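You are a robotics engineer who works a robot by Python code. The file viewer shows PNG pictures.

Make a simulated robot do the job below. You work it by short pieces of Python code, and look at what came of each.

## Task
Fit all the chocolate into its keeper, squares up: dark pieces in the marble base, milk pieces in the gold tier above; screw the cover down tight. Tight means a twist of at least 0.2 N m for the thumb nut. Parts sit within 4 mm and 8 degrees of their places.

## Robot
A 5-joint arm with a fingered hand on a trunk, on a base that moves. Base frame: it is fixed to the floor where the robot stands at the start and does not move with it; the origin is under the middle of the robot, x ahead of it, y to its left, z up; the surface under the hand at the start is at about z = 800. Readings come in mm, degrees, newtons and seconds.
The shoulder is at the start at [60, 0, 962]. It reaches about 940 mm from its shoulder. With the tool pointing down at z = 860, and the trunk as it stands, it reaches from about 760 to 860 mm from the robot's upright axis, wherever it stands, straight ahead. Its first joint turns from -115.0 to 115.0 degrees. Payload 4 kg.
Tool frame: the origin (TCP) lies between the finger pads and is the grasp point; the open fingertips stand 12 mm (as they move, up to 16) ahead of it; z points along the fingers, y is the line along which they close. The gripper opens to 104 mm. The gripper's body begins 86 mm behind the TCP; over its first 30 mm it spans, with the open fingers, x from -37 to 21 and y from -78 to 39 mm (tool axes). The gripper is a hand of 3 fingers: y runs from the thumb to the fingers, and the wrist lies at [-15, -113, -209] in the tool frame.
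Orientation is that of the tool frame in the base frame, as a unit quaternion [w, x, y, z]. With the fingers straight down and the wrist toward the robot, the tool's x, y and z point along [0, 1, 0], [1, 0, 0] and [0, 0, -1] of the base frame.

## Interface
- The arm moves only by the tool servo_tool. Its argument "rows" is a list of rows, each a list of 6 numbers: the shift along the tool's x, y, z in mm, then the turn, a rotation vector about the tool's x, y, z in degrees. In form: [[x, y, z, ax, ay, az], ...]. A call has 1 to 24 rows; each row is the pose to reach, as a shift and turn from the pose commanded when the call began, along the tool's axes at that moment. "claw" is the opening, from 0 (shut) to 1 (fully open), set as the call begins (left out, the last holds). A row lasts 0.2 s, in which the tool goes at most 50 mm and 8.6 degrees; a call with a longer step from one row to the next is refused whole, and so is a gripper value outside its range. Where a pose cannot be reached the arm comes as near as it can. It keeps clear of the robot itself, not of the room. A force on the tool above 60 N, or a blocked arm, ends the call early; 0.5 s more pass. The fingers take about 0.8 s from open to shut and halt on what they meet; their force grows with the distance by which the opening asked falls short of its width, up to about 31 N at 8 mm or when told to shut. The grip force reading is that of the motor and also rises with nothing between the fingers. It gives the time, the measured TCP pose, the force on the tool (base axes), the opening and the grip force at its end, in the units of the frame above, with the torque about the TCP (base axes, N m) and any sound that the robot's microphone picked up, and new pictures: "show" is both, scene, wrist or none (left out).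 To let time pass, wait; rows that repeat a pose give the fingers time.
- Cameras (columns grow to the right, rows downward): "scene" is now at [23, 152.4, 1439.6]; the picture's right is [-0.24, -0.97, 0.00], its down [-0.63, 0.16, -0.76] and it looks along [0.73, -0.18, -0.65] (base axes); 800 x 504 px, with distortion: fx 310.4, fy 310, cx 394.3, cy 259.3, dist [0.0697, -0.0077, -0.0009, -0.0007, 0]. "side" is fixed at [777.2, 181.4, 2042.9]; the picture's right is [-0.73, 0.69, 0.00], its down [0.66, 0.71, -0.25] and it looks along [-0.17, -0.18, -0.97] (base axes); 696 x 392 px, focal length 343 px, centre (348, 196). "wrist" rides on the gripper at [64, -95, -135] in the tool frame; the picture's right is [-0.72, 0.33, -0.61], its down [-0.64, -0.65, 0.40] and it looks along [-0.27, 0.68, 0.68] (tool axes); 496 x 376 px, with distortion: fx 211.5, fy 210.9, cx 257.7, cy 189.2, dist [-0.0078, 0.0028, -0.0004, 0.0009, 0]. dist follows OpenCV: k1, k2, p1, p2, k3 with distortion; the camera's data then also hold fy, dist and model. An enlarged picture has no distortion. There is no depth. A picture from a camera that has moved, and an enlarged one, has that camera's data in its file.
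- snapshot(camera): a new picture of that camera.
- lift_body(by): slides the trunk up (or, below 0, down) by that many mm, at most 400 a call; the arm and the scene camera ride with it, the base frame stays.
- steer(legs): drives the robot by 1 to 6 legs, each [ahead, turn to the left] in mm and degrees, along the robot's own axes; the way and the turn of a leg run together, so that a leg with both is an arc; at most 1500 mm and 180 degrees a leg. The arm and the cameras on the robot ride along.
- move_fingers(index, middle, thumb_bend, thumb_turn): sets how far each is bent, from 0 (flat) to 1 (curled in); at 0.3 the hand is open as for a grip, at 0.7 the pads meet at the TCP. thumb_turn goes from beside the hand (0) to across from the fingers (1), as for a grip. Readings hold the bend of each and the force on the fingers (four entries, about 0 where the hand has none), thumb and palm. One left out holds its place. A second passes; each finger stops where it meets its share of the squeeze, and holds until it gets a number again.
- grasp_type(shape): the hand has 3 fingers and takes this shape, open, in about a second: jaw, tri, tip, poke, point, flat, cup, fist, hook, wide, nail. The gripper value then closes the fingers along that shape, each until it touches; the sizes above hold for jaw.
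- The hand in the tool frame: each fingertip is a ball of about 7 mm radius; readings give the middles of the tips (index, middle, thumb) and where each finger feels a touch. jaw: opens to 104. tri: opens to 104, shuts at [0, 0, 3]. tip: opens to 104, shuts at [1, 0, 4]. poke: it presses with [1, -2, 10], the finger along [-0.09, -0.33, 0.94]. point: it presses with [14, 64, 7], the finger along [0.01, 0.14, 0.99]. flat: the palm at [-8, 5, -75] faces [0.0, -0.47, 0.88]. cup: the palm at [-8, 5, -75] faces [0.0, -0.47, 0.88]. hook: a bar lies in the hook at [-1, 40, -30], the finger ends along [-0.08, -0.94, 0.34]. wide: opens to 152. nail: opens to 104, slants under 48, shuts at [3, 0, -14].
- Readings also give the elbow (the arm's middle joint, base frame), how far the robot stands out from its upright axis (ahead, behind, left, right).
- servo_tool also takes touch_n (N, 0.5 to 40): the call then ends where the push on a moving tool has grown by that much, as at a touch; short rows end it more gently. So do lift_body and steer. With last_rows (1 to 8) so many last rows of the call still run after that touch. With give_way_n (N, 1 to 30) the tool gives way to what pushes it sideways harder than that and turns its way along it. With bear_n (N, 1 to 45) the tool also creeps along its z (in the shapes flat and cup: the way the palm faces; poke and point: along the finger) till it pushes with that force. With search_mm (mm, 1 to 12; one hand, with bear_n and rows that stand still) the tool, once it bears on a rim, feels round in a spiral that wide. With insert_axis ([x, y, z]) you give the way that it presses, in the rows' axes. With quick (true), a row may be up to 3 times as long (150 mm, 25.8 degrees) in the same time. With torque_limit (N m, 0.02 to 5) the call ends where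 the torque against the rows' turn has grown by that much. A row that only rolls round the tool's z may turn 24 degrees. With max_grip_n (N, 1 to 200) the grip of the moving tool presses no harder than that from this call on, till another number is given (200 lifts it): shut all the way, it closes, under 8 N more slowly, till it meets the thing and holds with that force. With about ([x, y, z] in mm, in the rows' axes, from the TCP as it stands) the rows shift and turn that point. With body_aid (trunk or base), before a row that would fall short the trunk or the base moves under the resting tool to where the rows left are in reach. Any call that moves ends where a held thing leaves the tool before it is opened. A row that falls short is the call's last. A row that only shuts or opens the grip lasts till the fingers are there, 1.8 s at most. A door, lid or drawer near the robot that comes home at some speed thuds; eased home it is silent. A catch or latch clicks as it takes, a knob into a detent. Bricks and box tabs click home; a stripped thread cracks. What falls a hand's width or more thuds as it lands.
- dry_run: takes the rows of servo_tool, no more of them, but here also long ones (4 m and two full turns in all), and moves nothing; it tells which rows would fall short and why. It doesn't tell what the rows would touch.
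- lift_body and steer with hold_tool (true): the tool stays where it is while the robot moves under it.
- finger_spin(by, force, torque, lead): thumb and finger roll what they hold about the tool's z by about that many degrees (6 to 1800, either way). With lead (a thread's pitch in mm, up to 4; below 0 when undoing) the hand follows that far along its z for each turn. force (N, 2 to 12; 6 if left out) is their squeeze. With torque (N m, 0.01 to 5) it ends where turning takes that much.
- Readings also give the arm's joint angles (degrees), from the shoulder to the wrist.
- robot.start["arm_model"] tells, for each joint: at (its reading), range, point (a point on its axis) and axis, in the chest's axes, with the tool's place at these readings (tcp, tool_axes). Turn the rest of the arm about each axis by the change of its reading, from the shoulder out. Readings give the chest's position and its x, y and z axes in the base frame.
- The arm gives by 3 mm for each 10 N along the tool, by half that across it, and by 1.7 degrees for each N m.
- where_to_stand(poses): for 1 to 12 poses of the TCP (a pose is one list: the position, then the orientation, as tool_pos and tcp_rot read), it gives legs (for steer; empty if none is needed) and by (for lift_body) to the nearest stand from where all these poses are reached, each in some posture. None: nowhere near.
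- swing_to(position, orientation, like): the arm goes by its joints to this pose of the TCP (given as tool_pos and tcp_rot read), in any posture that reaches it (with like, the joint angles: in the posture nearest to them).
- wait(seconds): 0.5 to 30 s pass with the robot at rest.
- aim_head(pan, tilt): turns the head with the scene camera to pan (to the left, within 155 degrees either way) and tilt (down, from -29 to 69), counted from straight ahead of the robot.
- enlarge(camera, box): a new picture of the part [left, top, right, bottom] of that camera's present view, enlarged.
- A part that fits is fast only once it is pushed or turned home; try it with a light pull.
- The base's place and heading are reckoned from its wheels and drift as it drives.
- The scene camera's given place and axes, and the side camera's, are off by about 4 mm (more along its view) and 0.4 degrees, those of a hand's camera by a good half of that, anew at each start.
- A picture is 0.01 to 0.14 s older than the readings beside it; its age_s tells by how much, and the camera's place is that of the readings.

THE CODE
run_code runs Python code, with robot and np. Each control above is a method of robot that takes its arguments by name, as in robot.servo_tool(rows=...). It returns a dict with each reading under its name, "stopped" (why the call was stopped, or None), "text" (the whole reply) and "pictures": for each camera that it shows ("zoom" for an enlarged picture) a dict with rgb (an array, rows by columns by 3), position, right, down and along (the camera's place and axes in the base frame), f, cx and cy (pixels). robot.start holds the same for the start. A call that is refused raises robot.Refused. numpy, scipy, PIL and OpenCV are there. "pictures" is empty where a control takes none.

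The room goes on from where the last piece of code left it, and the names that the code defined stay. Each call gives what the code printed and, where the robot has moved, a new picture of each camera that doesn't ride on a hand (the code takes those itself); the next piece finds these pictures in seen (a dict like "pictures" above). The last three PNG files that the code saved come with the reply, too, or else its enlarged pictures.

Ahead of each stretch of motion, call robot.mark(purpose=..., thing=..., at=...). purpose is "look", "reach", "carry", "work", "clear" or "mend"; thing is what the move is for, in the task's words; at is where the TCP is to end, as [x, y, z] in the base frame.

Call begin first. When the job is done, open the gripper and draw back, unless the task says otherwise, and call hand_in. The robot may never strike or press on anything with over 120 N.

Request:
begin()

```text
The code runs in /workdir/runs/start0.
time_s: 0.0
tool_pos: [585.3, -337.2, 1017.8]
tcp_rot: [-0.002, 0.884, 0.468, 0.002]
force: [0.3, -0.4, 0.1]
torque: [0.01, -0.03, -0.05]
width: 103.9
finger_force: 0.1
shape: jaw
bend: [0.3, 0.3, 0.3, 0.97]
finger forces: [0.0, 0.0, 0.0, 0.1, 0.0, 0.0]
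fingertips: [[5.9, 58.7, 3.3], [-11.0, 59.0, 4.2], [0.1, -58.8, 1.8]]
joint angles: [34.0, 20.8, 0.0, 81.3, 0.0, 40.9, 0.3]
elbow: [186.5, -87.4, 1262.5]
trunk travel left (down, up): [-475.0, 515.0]
robot x, y, heading: [-2.6, 2.1, -0.3]
stands out: [648.0, 286.0, 326.0, 395.0]
chest position: [0.1, 0.5, 961.5]
chest axes: [[1.0, 0.0, 0.0], [0.0, 1.0, 0.0], [0.0, 0.0, 1.0]]
head pan, tilt: [-13.9, 40.8]
at 0 s; pictures: scene, side
```

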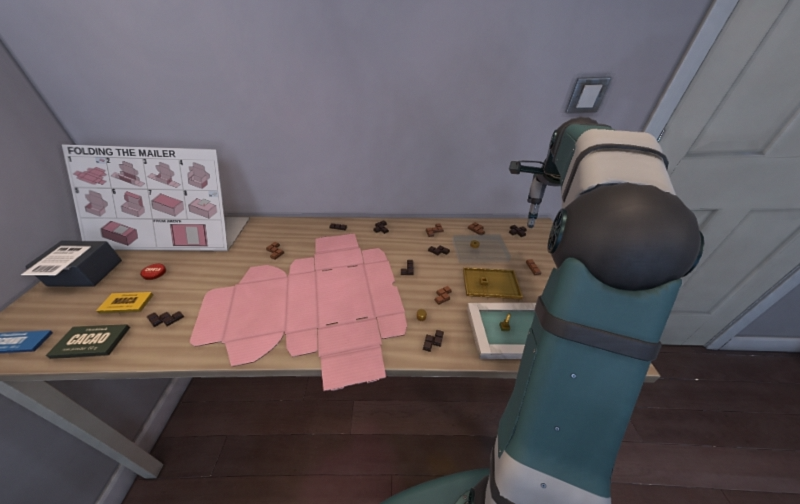

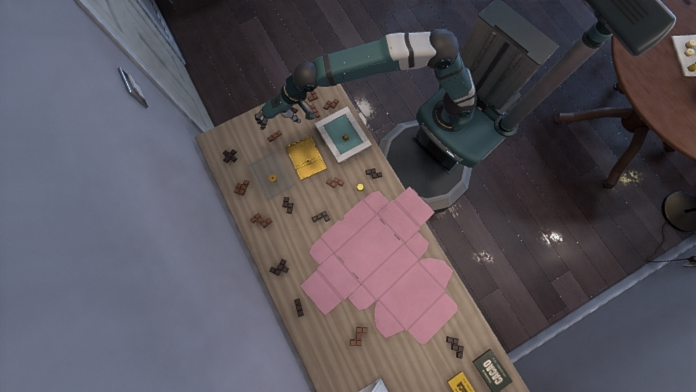

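```python
import numpy as np, cv2
from PIL import Image
print(robot.start.keys())
print(robot.start['arm_model'])
for k,v in robot.start['pictures'].items():
    print(k,{a:b for a,b in v.items() if a!='rgb'})
def save(p,n):
    Image.fromarray(p['rgb']).save(n)
r=robot.enlarge(camera='side',box=[200,70,400,250]); z1=r['pictures']['zoom']; save(z1,'a.png')
print({a:b for a,b in z1.items() if a!='rgb'}, z1['rgb'].shape)
r=robot.enlarge(camera='scene',box=[390,200,570,370]); z2=r['pictures']['zoom']; save(z2,'b.png')
print({a:b for a,b in z2.items() if a!='rgb'}, z2['rgb'].shape)
```

```text
dict_keys(['stopped', 'text', 'time_s', 'tool_pos', 'tcp_rot', 'force', 'torque', 'width', 'finger_force', 'shape', 'bend', 'finger forces', 'fingertips', 'joint angles', 'elbow', 'trunk travel left (down, up)', 'robot x, y, heading', 'stands out', 'chest position', 'chest axes', 'head pan, tilt', 'pictures', 'arm_model'])
{'at': [34.0, 20.76, 0.0, 81.29, 0.0, 40.95, 0.31], 'range': [[-112.0, 112.0], [-18.0, 155.0], [0.0, 0.0], [2.0, 147.0], [0.0, 0.0], [-115.0, 115.0], [-172.0, 172.0]], 'point': [[60.0, 0.0, -99.9], [60.0, 0.0, 0.1], [89.9, -20.2, 95.3], [188.6, -86.8, 304.2], [287.1, -153.2, 317.0], [482.6, -285.1, 266.7], [517.6, -308.6, 210.8]], 'axis': [[0.0, 0.0, -1.0], [0.5592, 0.829, 0.0], [0.0, 0.0, 0.0], [0.5592, 0.829, 0.0], [0.0, 0.0, 0.0], [0.5592, 0.829, 0.0], [0.499, -0.3366, -0.7986]], 'slides': [False, False, False, False, False, False, False], 'tcp': [585.3, -335.9, 57.6], 'tool_axes': [[0.5628, 0.8266, 0.0033], [0.8266, -0.5628, 0.0001], [0.002, 0.0026, -1.0]]}
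scene {'position': array([  23. ,  152.4, 1439.6]), 'right': array([-0.2402, -0.9707,  0.    ]), 'down': array([-0.6347,  0.157 , -0.7566]), 'along': array([ 0.7345, -0.1817, -0.6539]), 'f': 310.4, 'cx': 394.3, 'cy': 259.3, 'fy': 310.0, 'dist': array([ 0.0697, -0.0077, -0.0009, -0.0007,  0.    ]), 'model': 'radial', 'age_s': 0.054}
wrist {'position': array([ 543.2, -231.4, 1156.1]), 'right': array([-0.1364, -0.779 ,  0.612 ]), 'down': array([-0.8995, -0.1615, -0.406 ]), 'along': array([ 0.4152, -0.6058, -0.6787]), 'f': 211.5, 'cx': 257.7, 'cy': 189.2, 'fy': 210.9, 'dist': array([-0.0078,  0.0028, -0.0004,  0.0009,  0.    ]), 'model': 'radial', 'age_s': 0.037}
side {'position': array([ 777.2,  181.4, 2042.9]), 'right': array([-0.7282,  0.6853,  0.    ]), 'down': array([ 0.664 ,  0.7055, -0.2477]), 'along': array([-0.1698, -0.1804, -0.9688]), 'f': 342.7, 'cx': 348.0, 'cy': 196.0, 'age_s': 0.043}
{'position': array([ 777.2,  181.4, 2042.9]), 'right': array([-0.7282,  0.6853,  0.    ]), 'down': array([ 0.664 ,  0.7055, -0.2477]), 'along': array([-0.1698, -0.1804, -0.9688]), 'f': 746.3, 'cx': 452.5, 'cy': 274.4, 'age_s': 0.043} (392, 696, 3)
{'position': array([  23. ,  152.4, 1439.6]), 'right': array([-0.2402, -0.9707,  0.    ]), 'down': array([-0.6347,  0.157 , -0.7566]), 'along': array([ 0.7345, -0.1817, -0.6539]), 'f': 927.4, 'cx': 148.9, 'cy': 176.7, 'age_s': 0.054} (506, 800, 3)
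at 0 s; pictures: a.png, b.png
```

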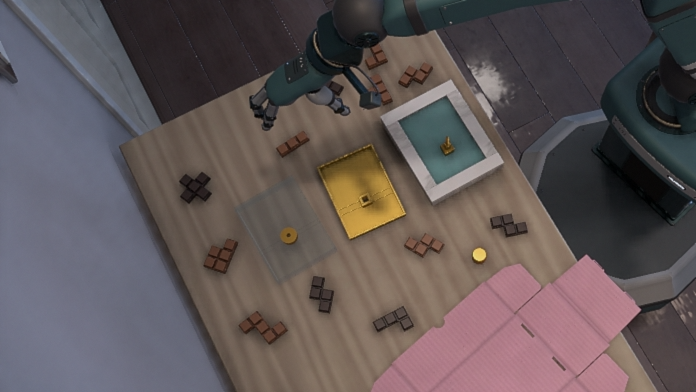

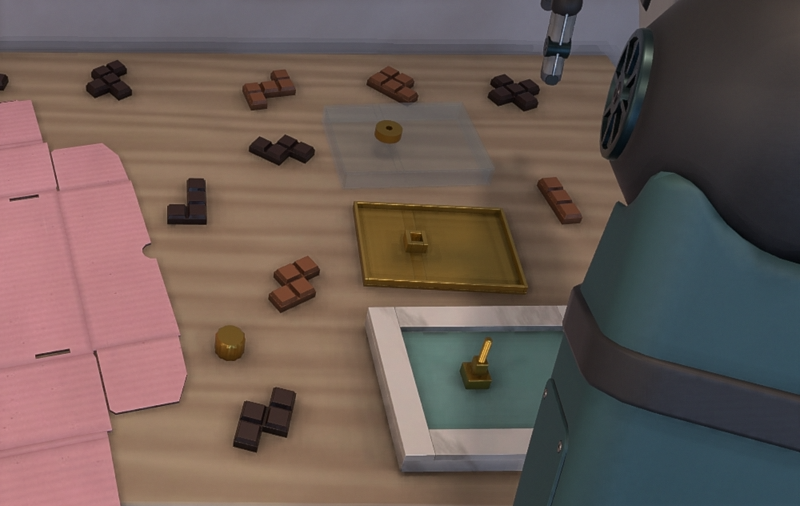

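```python
def proj(p,P):
    P=np.asarray(P,float); d=P-p['position']
    x=d@p['right']; y=d@p['down']; z=d@p['along']
    x=x/z; y=y/z
    if 'dist' in p and p.get('dist') is not None:
        k1,k2,p1,p2,k3=p['dist']; r2=x*x+y*y
        c=1+k1*r2+k2*r2*r2+k3*r2**3
        x,y=x*c+2*p1*x*y+p2*(r2+2*x*x), y*c+p1*(r2+2*y*y)+2*p2*x*y
    return np.stack([p['f']*x+p['cx'], p.get('fy',p['f'])*y+p['cy']],-1), z
def ray(p,u,v):
    x=(u-p['cx'])/p['f']; y=(v-p['cy'])/p.get('fy',p['f'])
    if p.get('dist') is not None:
        K=np.eye(3)
        q=cv2.undistortPoints(np.array([[[x,y]]],float),K,np.array(p['dist'],float))[0,0]; x,y=q
    d=x*p['right']+y*p['down']+p['along']
    return d/np.linalg.norm(d)
def hit(p,u,v,z):
    d=ray(p,u,v); t=(z-p['position'][2])/d[2]
    return p['position']+t*d
def ortho(ps,x0,x1,y0,y1,z,s):
    # image: up = +x, left = +y ; s px per mm
    W=int((y1-y0)*s); H=int((x1-x0)*s)
    ys=y1-(np.arange(W)+.5)/s; xs=x1-(np.arange(H)+.5)/s
    P=np.stack([np.repeat(xs[:,None],W,1),np.repeat(ys[None],H,0),np.full((H,W),z)],-1)
    out=np.zeros((H,W,3),np.float32); w=np.zeros((H,W),np.float32)
    for p in ps:
        uv,d=proj(p,P); h_,w_=p['rgb'].shape[:2]
        m=np.minimum(np.minimum(uv[...,0],w_-1-uv[...,0]),np.minimum(uv[...,1],h_-1-uv[...,1]))
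        m=np.clip(m,0,20)*(d>0)
        im=cv2.remap(p['rgb'],uv[...,0].astype(np.float32),uv[...,1].astype(np.float32),cv2.INTER_CUBIC)
        out+=im*m[...,None].astype(np.float32); w+=m.astype(np.float32)
    return (out/np.maximum(w,1e-6)[...,None]).clip(0,255).astype(np.uint8)
def grid(im,x0,x1,y0,y1,s,step=50):
    im=im.copy()
    for x in range(int(np.ceil(x0/step)*step),int(x1)+1,step):
        v=int((x1-x)*s); cv2.line(im,(0,v),(10,v),(255,255,0),1); cv2.putText(im,str(x),(12,v+4),0,0.4,(255,255,0),1)
    for y in range(int(np.ceil(y0/step)*step),int(y1)+1,step):
        u=int((y1-y)*s); cv2.line(im,(u,0),(u,10),(255,255,0),1); cv2.putText(im,str(y),(u-14,22),0,0.4,(255,255,0),1)
    return im
def zooms(cam,boxes):
    return [robot.enlarge(camera=cam,box=[int(a) for a in b])['pictures']['zoom'] for b in boxes]
side_boxes=[[x,y,x+116,y+65] for x in range(190,500,100) for y in range(70,330,55)]
SIDE0=zooms('side',side_boxes)
sc_boxes=[[x,y,x+133,y+84] for x in range(120,580,115) for y in (200,265,320)]
SC0=zooms('scene',sc_boxes)
print(SIDE0[0]['f'],SC0[0]['f'])
a=ortho(SIDE0,300,950,-550,500,805,1.5); Image.fromarray(grid(a,300,950,-550,500,1.5)).save('a.png')
a=ortho(SC0,300,950,-550,500,805,1.5); Image.fromarray(grid(a,300,950,-550,500,1.5)).save('b.png')
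```

```text
2056.0 1896.6
at 0 s; pictures: a.png, b.png
```

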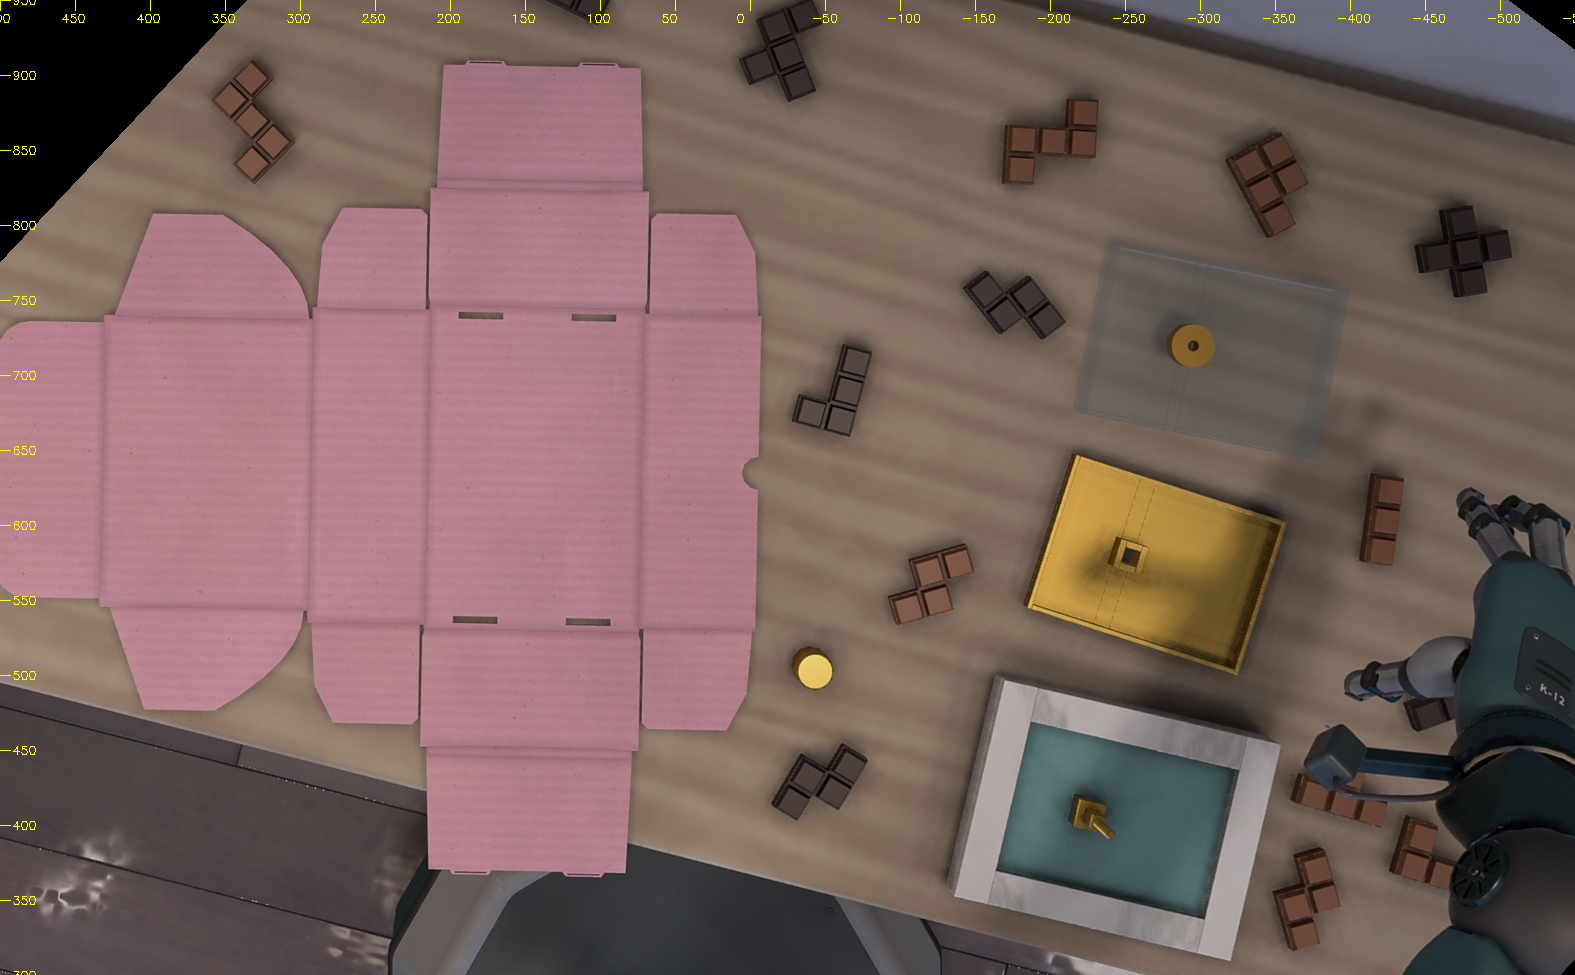

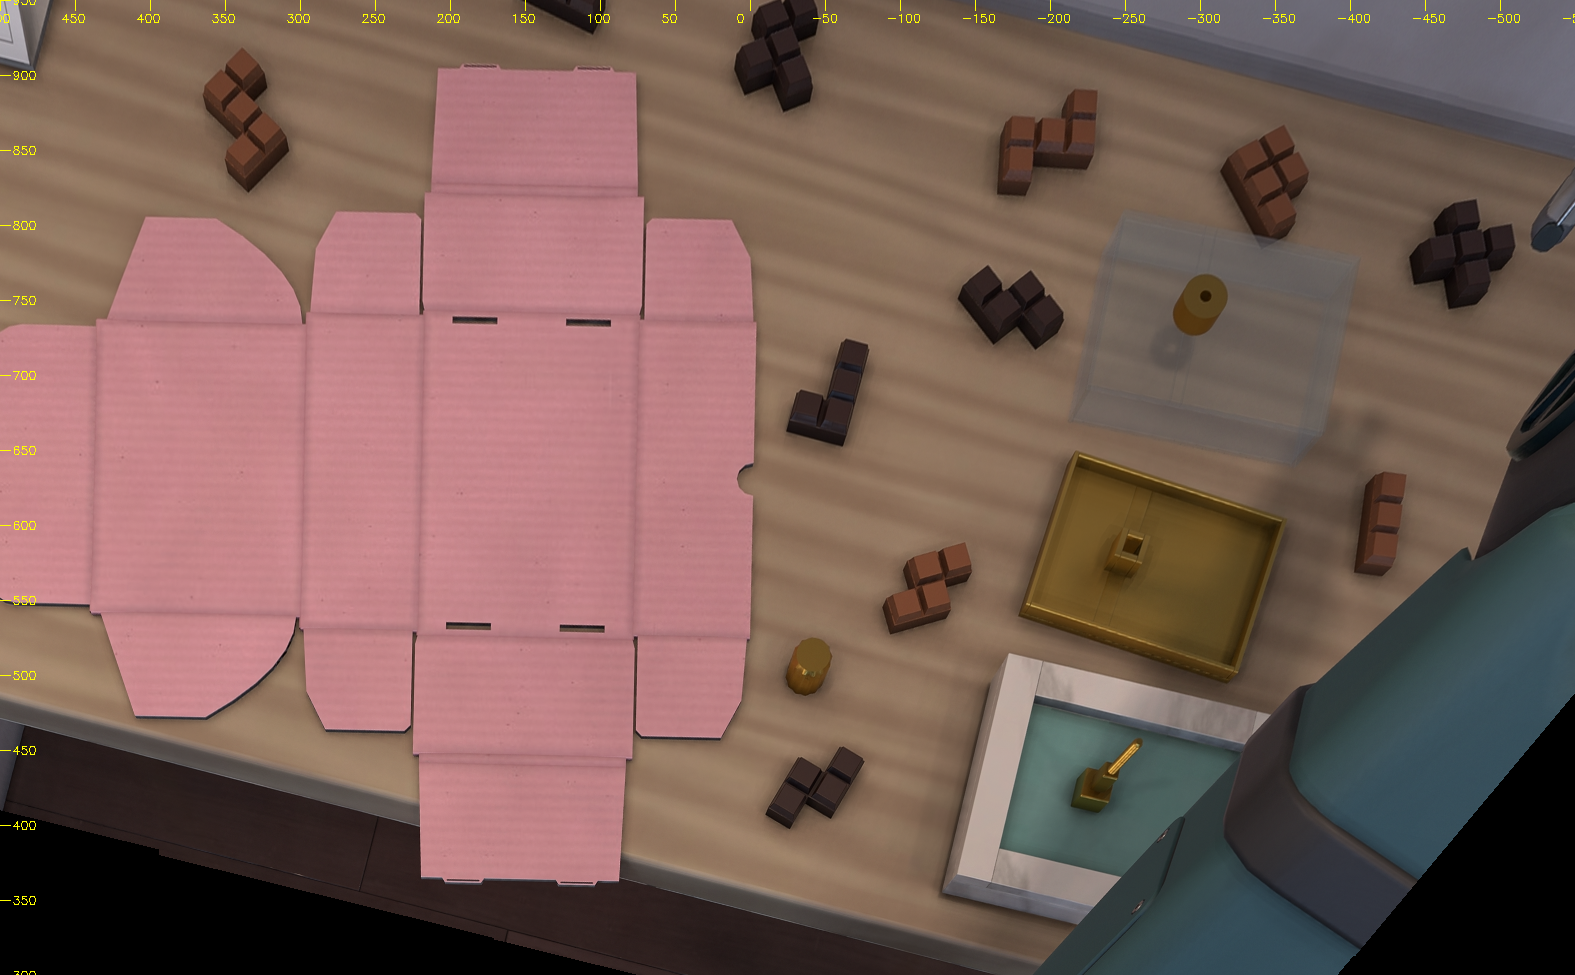

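```python
side_boxes=[[x,y,x+116,y+65] for x in range(180,580,100) for y in list(range(70,330,55))+[326]]
SIDE0=zooms('side',side_boxes)
a=ortho(SIDE0,250,1100,-620,900,810,1.1); Image.fromarray(grid(a,250,1100,-620,900,1.1)).save('a.png')
w=robot.snapshot(camera='wrist')['pictures']['wrist']; Image.fromarray(w['rgb']).resize((992,752),Image.LANCZOS).save('b.png')
sc_boxes=[[x,y,x+133,y+84] for x in range(0,667,111) for y in (200,265,320)]
SC0=zooms('scene',sc_boxes)
a=ortho(SC0,250,1200,-620,1000,810,1.0); Image.fromarray(grid(a,250,1200,-620,1000,1.0)).save('c.png')
```

```text
at 0 s; pictures: a.png, b.png, c.png
```

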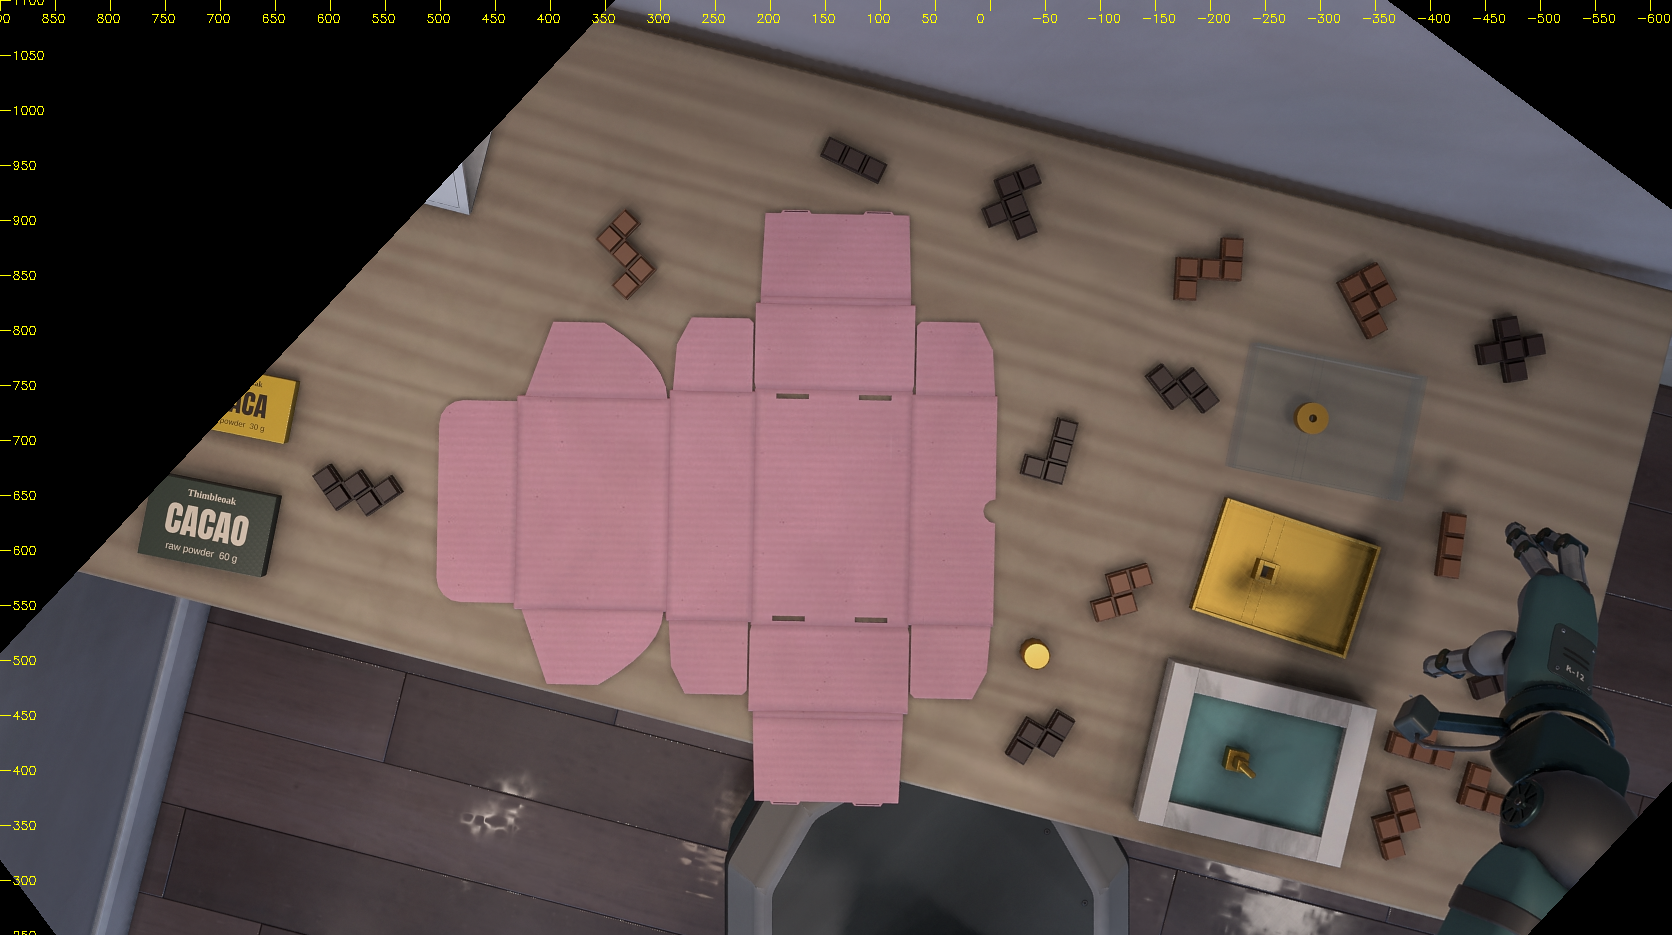

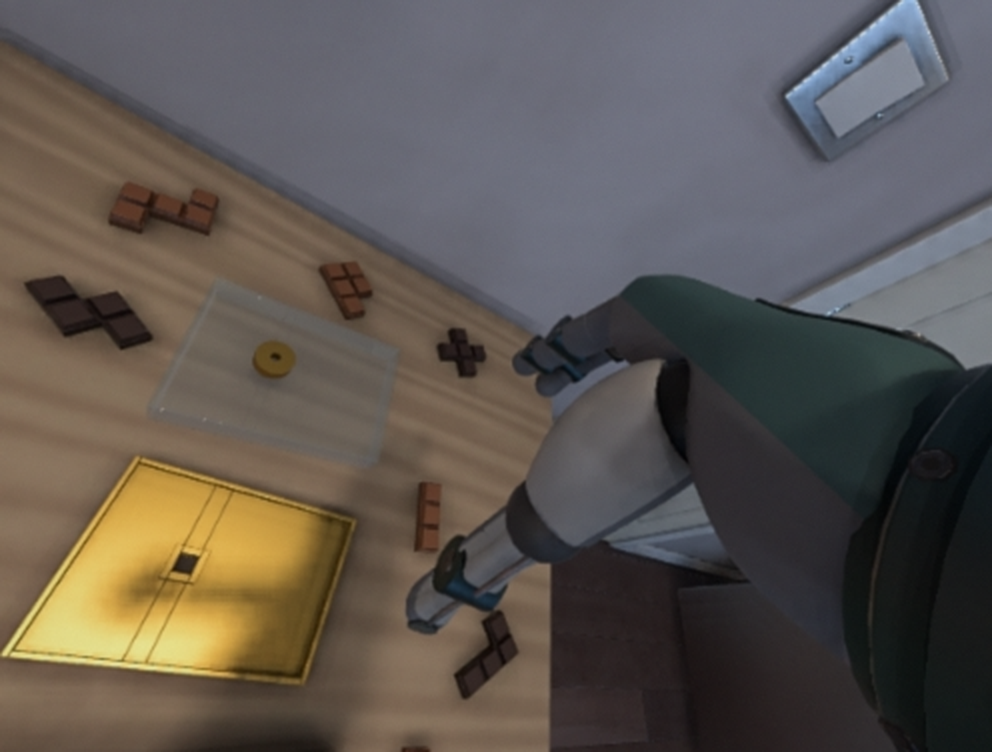

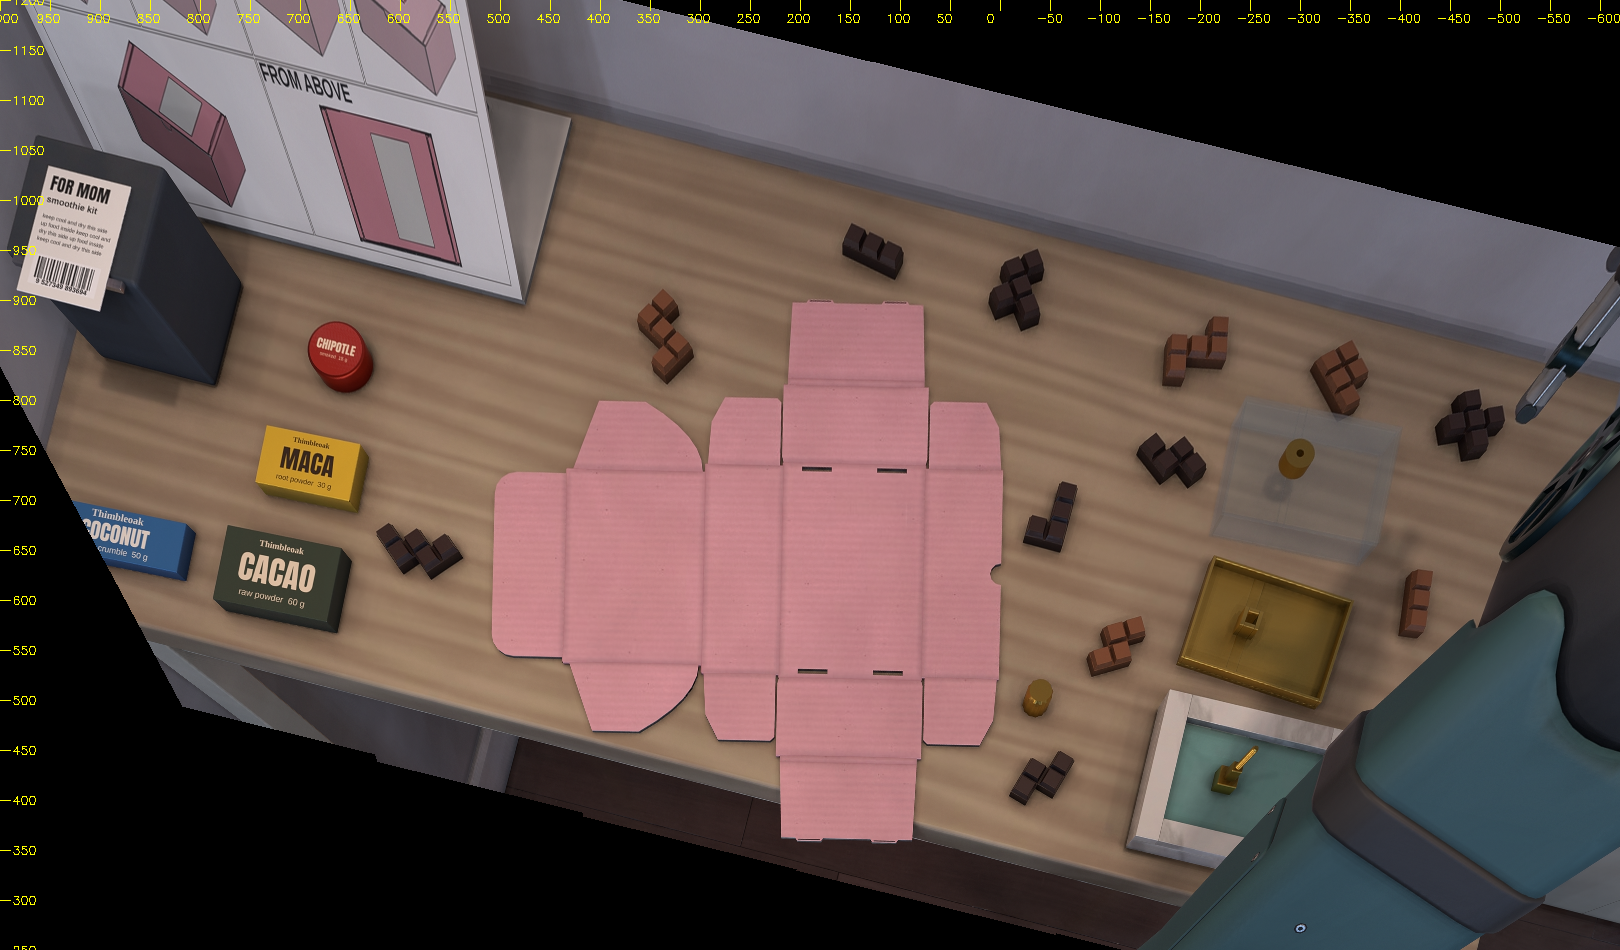

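```python
sc=robot.start['pictures']['scene']; sd=robot.start['pictures']['side']
def zoom_at(cam,P,w=None,ref=None):
    p=ref if ref is not None else robot.snapshot(camera=cam)['pictures'][cam]
    H,W=p['rgb'].shape[:2]
    uv,_=proj(p,P); w=w or W/6; h=w*H/W
    l=min(max(uv[0]-w/2,0),W-w); t=min(max(uv[1]-h/2,0),H-h)
    return robot.enlarge(camera=cam,box=[int(round(l)),int(round(t)),int(round(l+w)),int(round(t+h))])['pictures']['zoom']
def up(im,k): return cv2.resize(im,None,fx=k,fy=k,interpolation=cv2.INTER_CUBIC)
zb=zoom_at('scene',[420,-200,820],80,sc); Image.fromarray(up(zb['rgb'],2)).save('a.png')
zt=zoom_at('scene',[630,-270,820],100,sc); Image.fromarray(up(zt['rgb'],2)).save('b.png')
zn=zoom_at('scene',[490,-70,810],70,sc); Image.fromarray(up(zn['rgb'],2)).save('c.png')
print(zb['f'],zt['f'],zn['f'])
```

```text
3081.4 2491.4 3565.0
at 0 s; pictures: a.png, b.png, c.png
```

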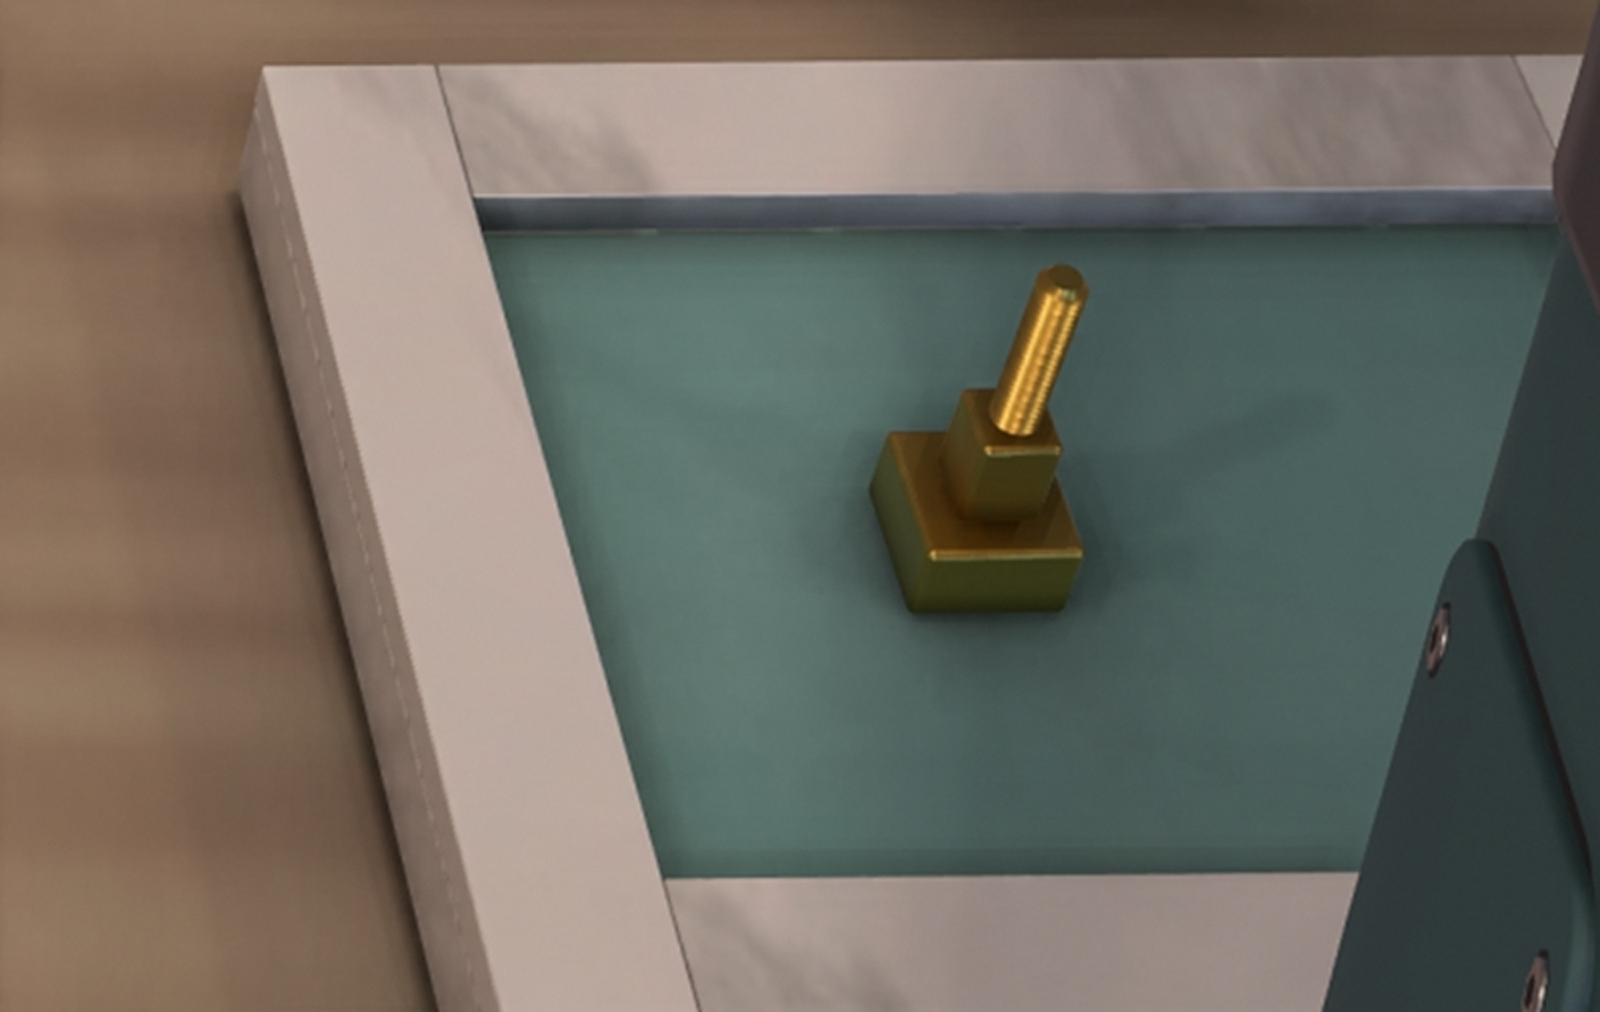

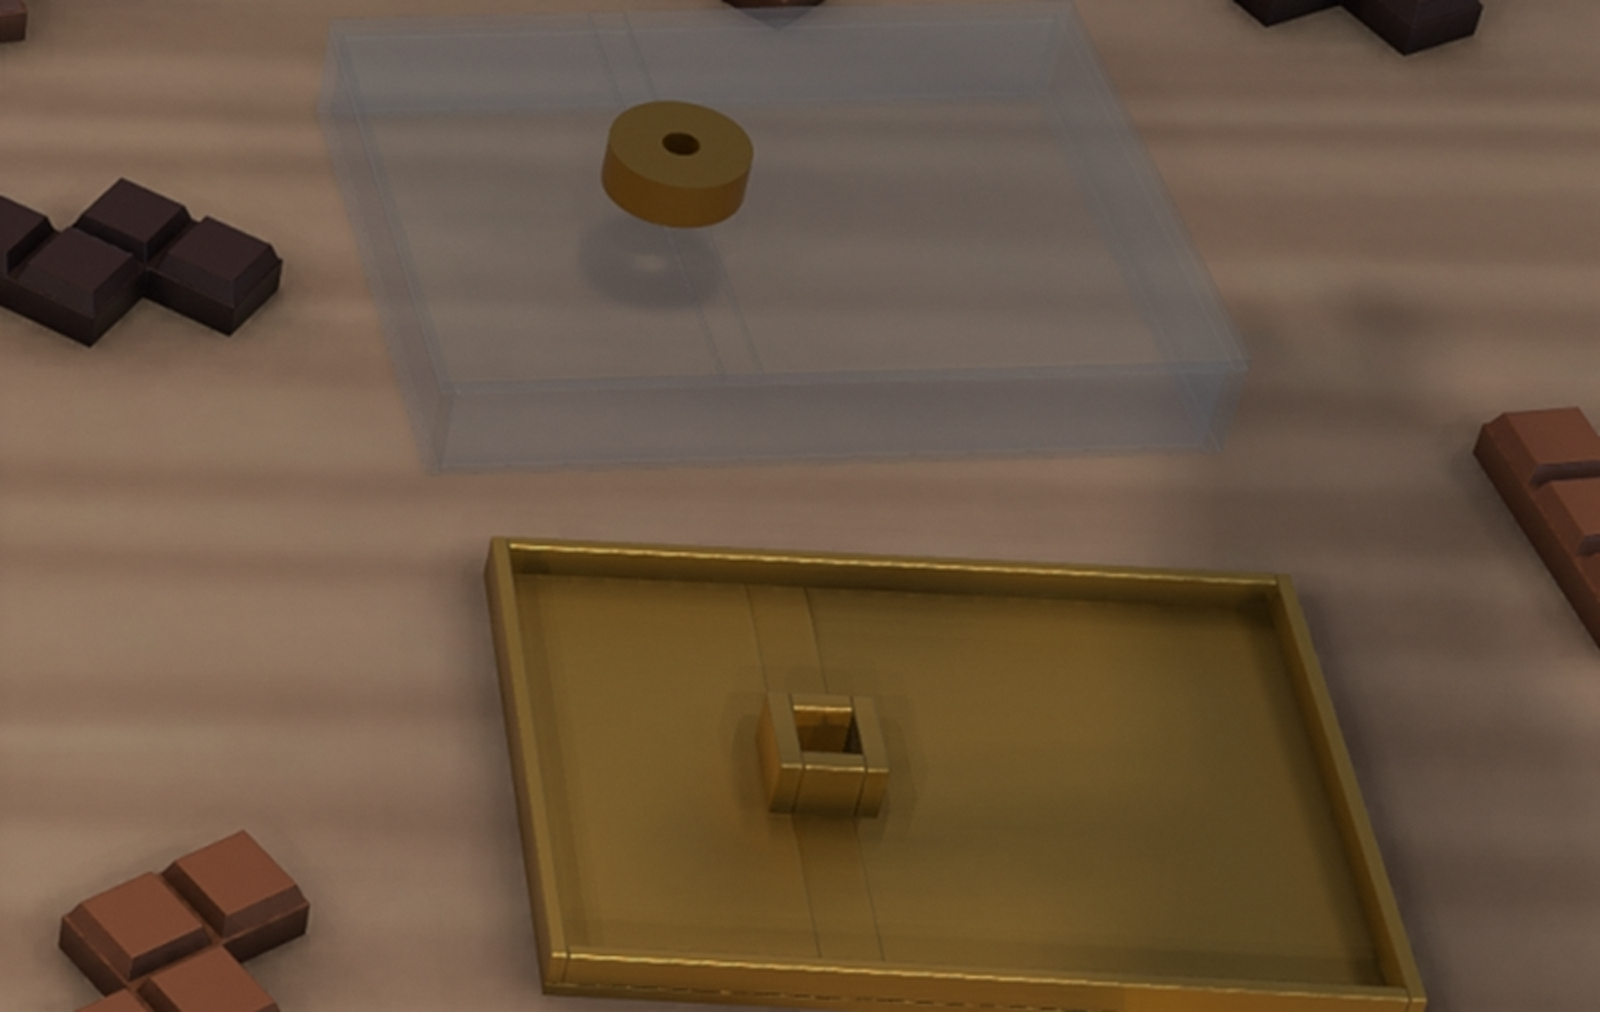

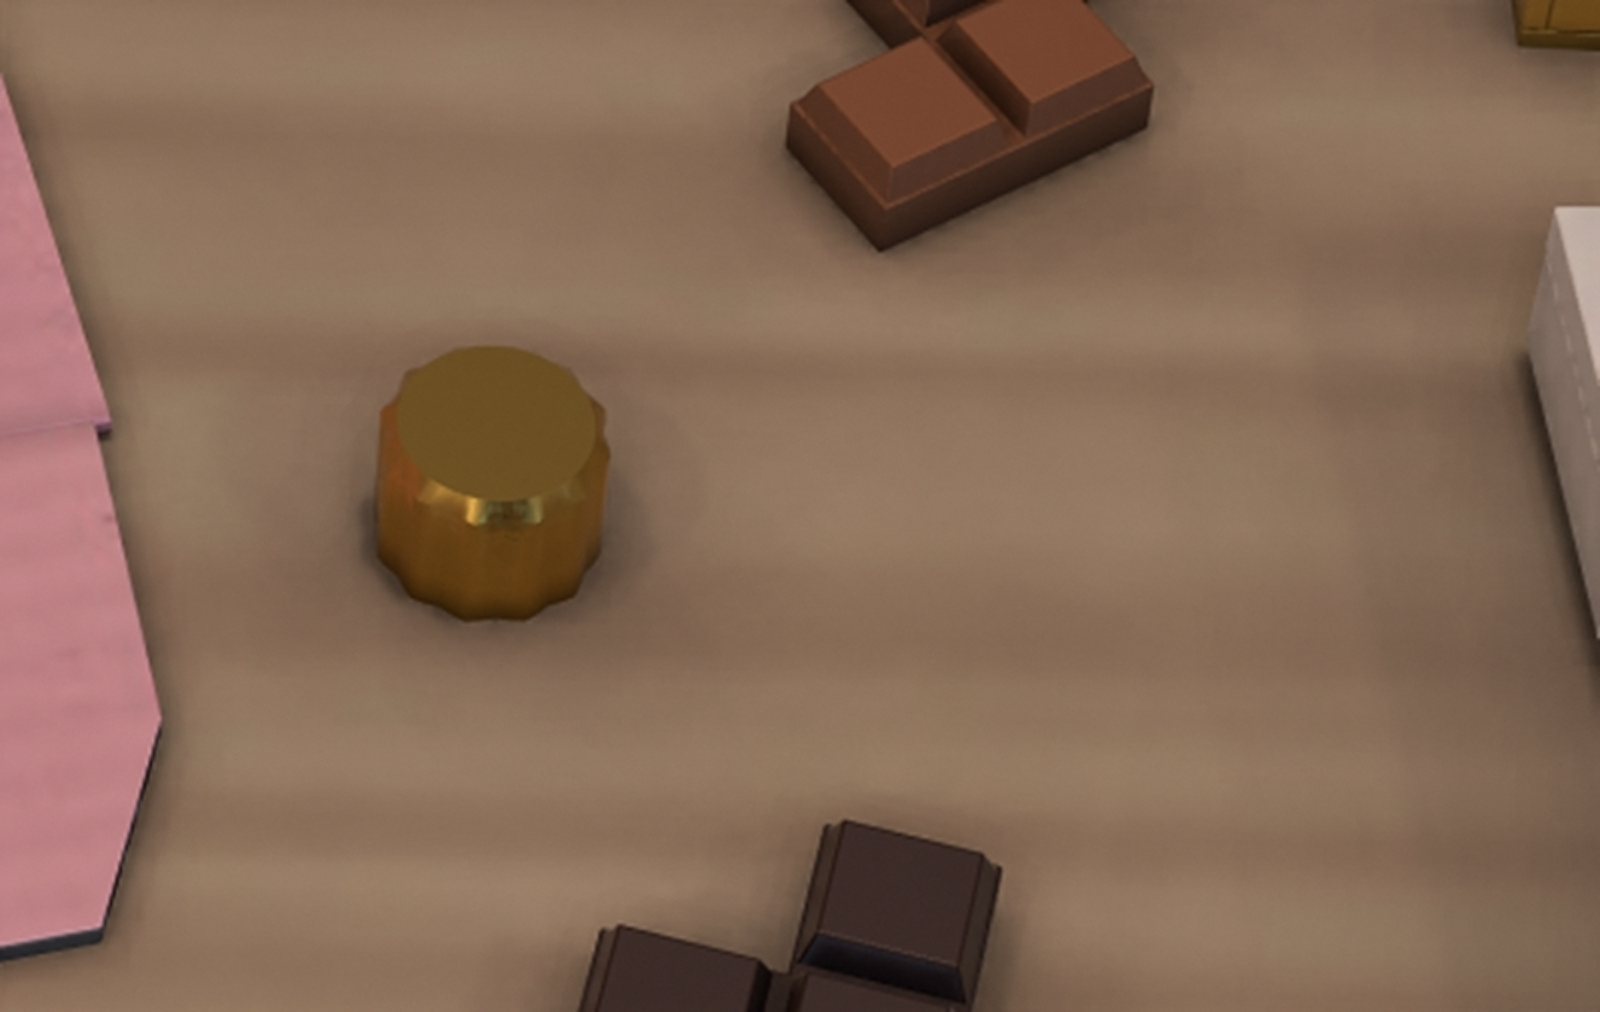

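```python
sb=zoom_at('side',[410,-240,820],130,sd); Image.fromarray(up(sb['rgb'],2)).save('a.png')
st=zoom_at('side',[575,-270,810],116,sd); Image.fromarray(up(st['rgb'],2)).save('b.png')
sn=zoom_at('side',[490,-70,810],116,sd); Image.fromarray(up(sn['rgb'],2)).save('c.png')
```

```text
at 0 s; pictures: a.png, b.png, c.png
```

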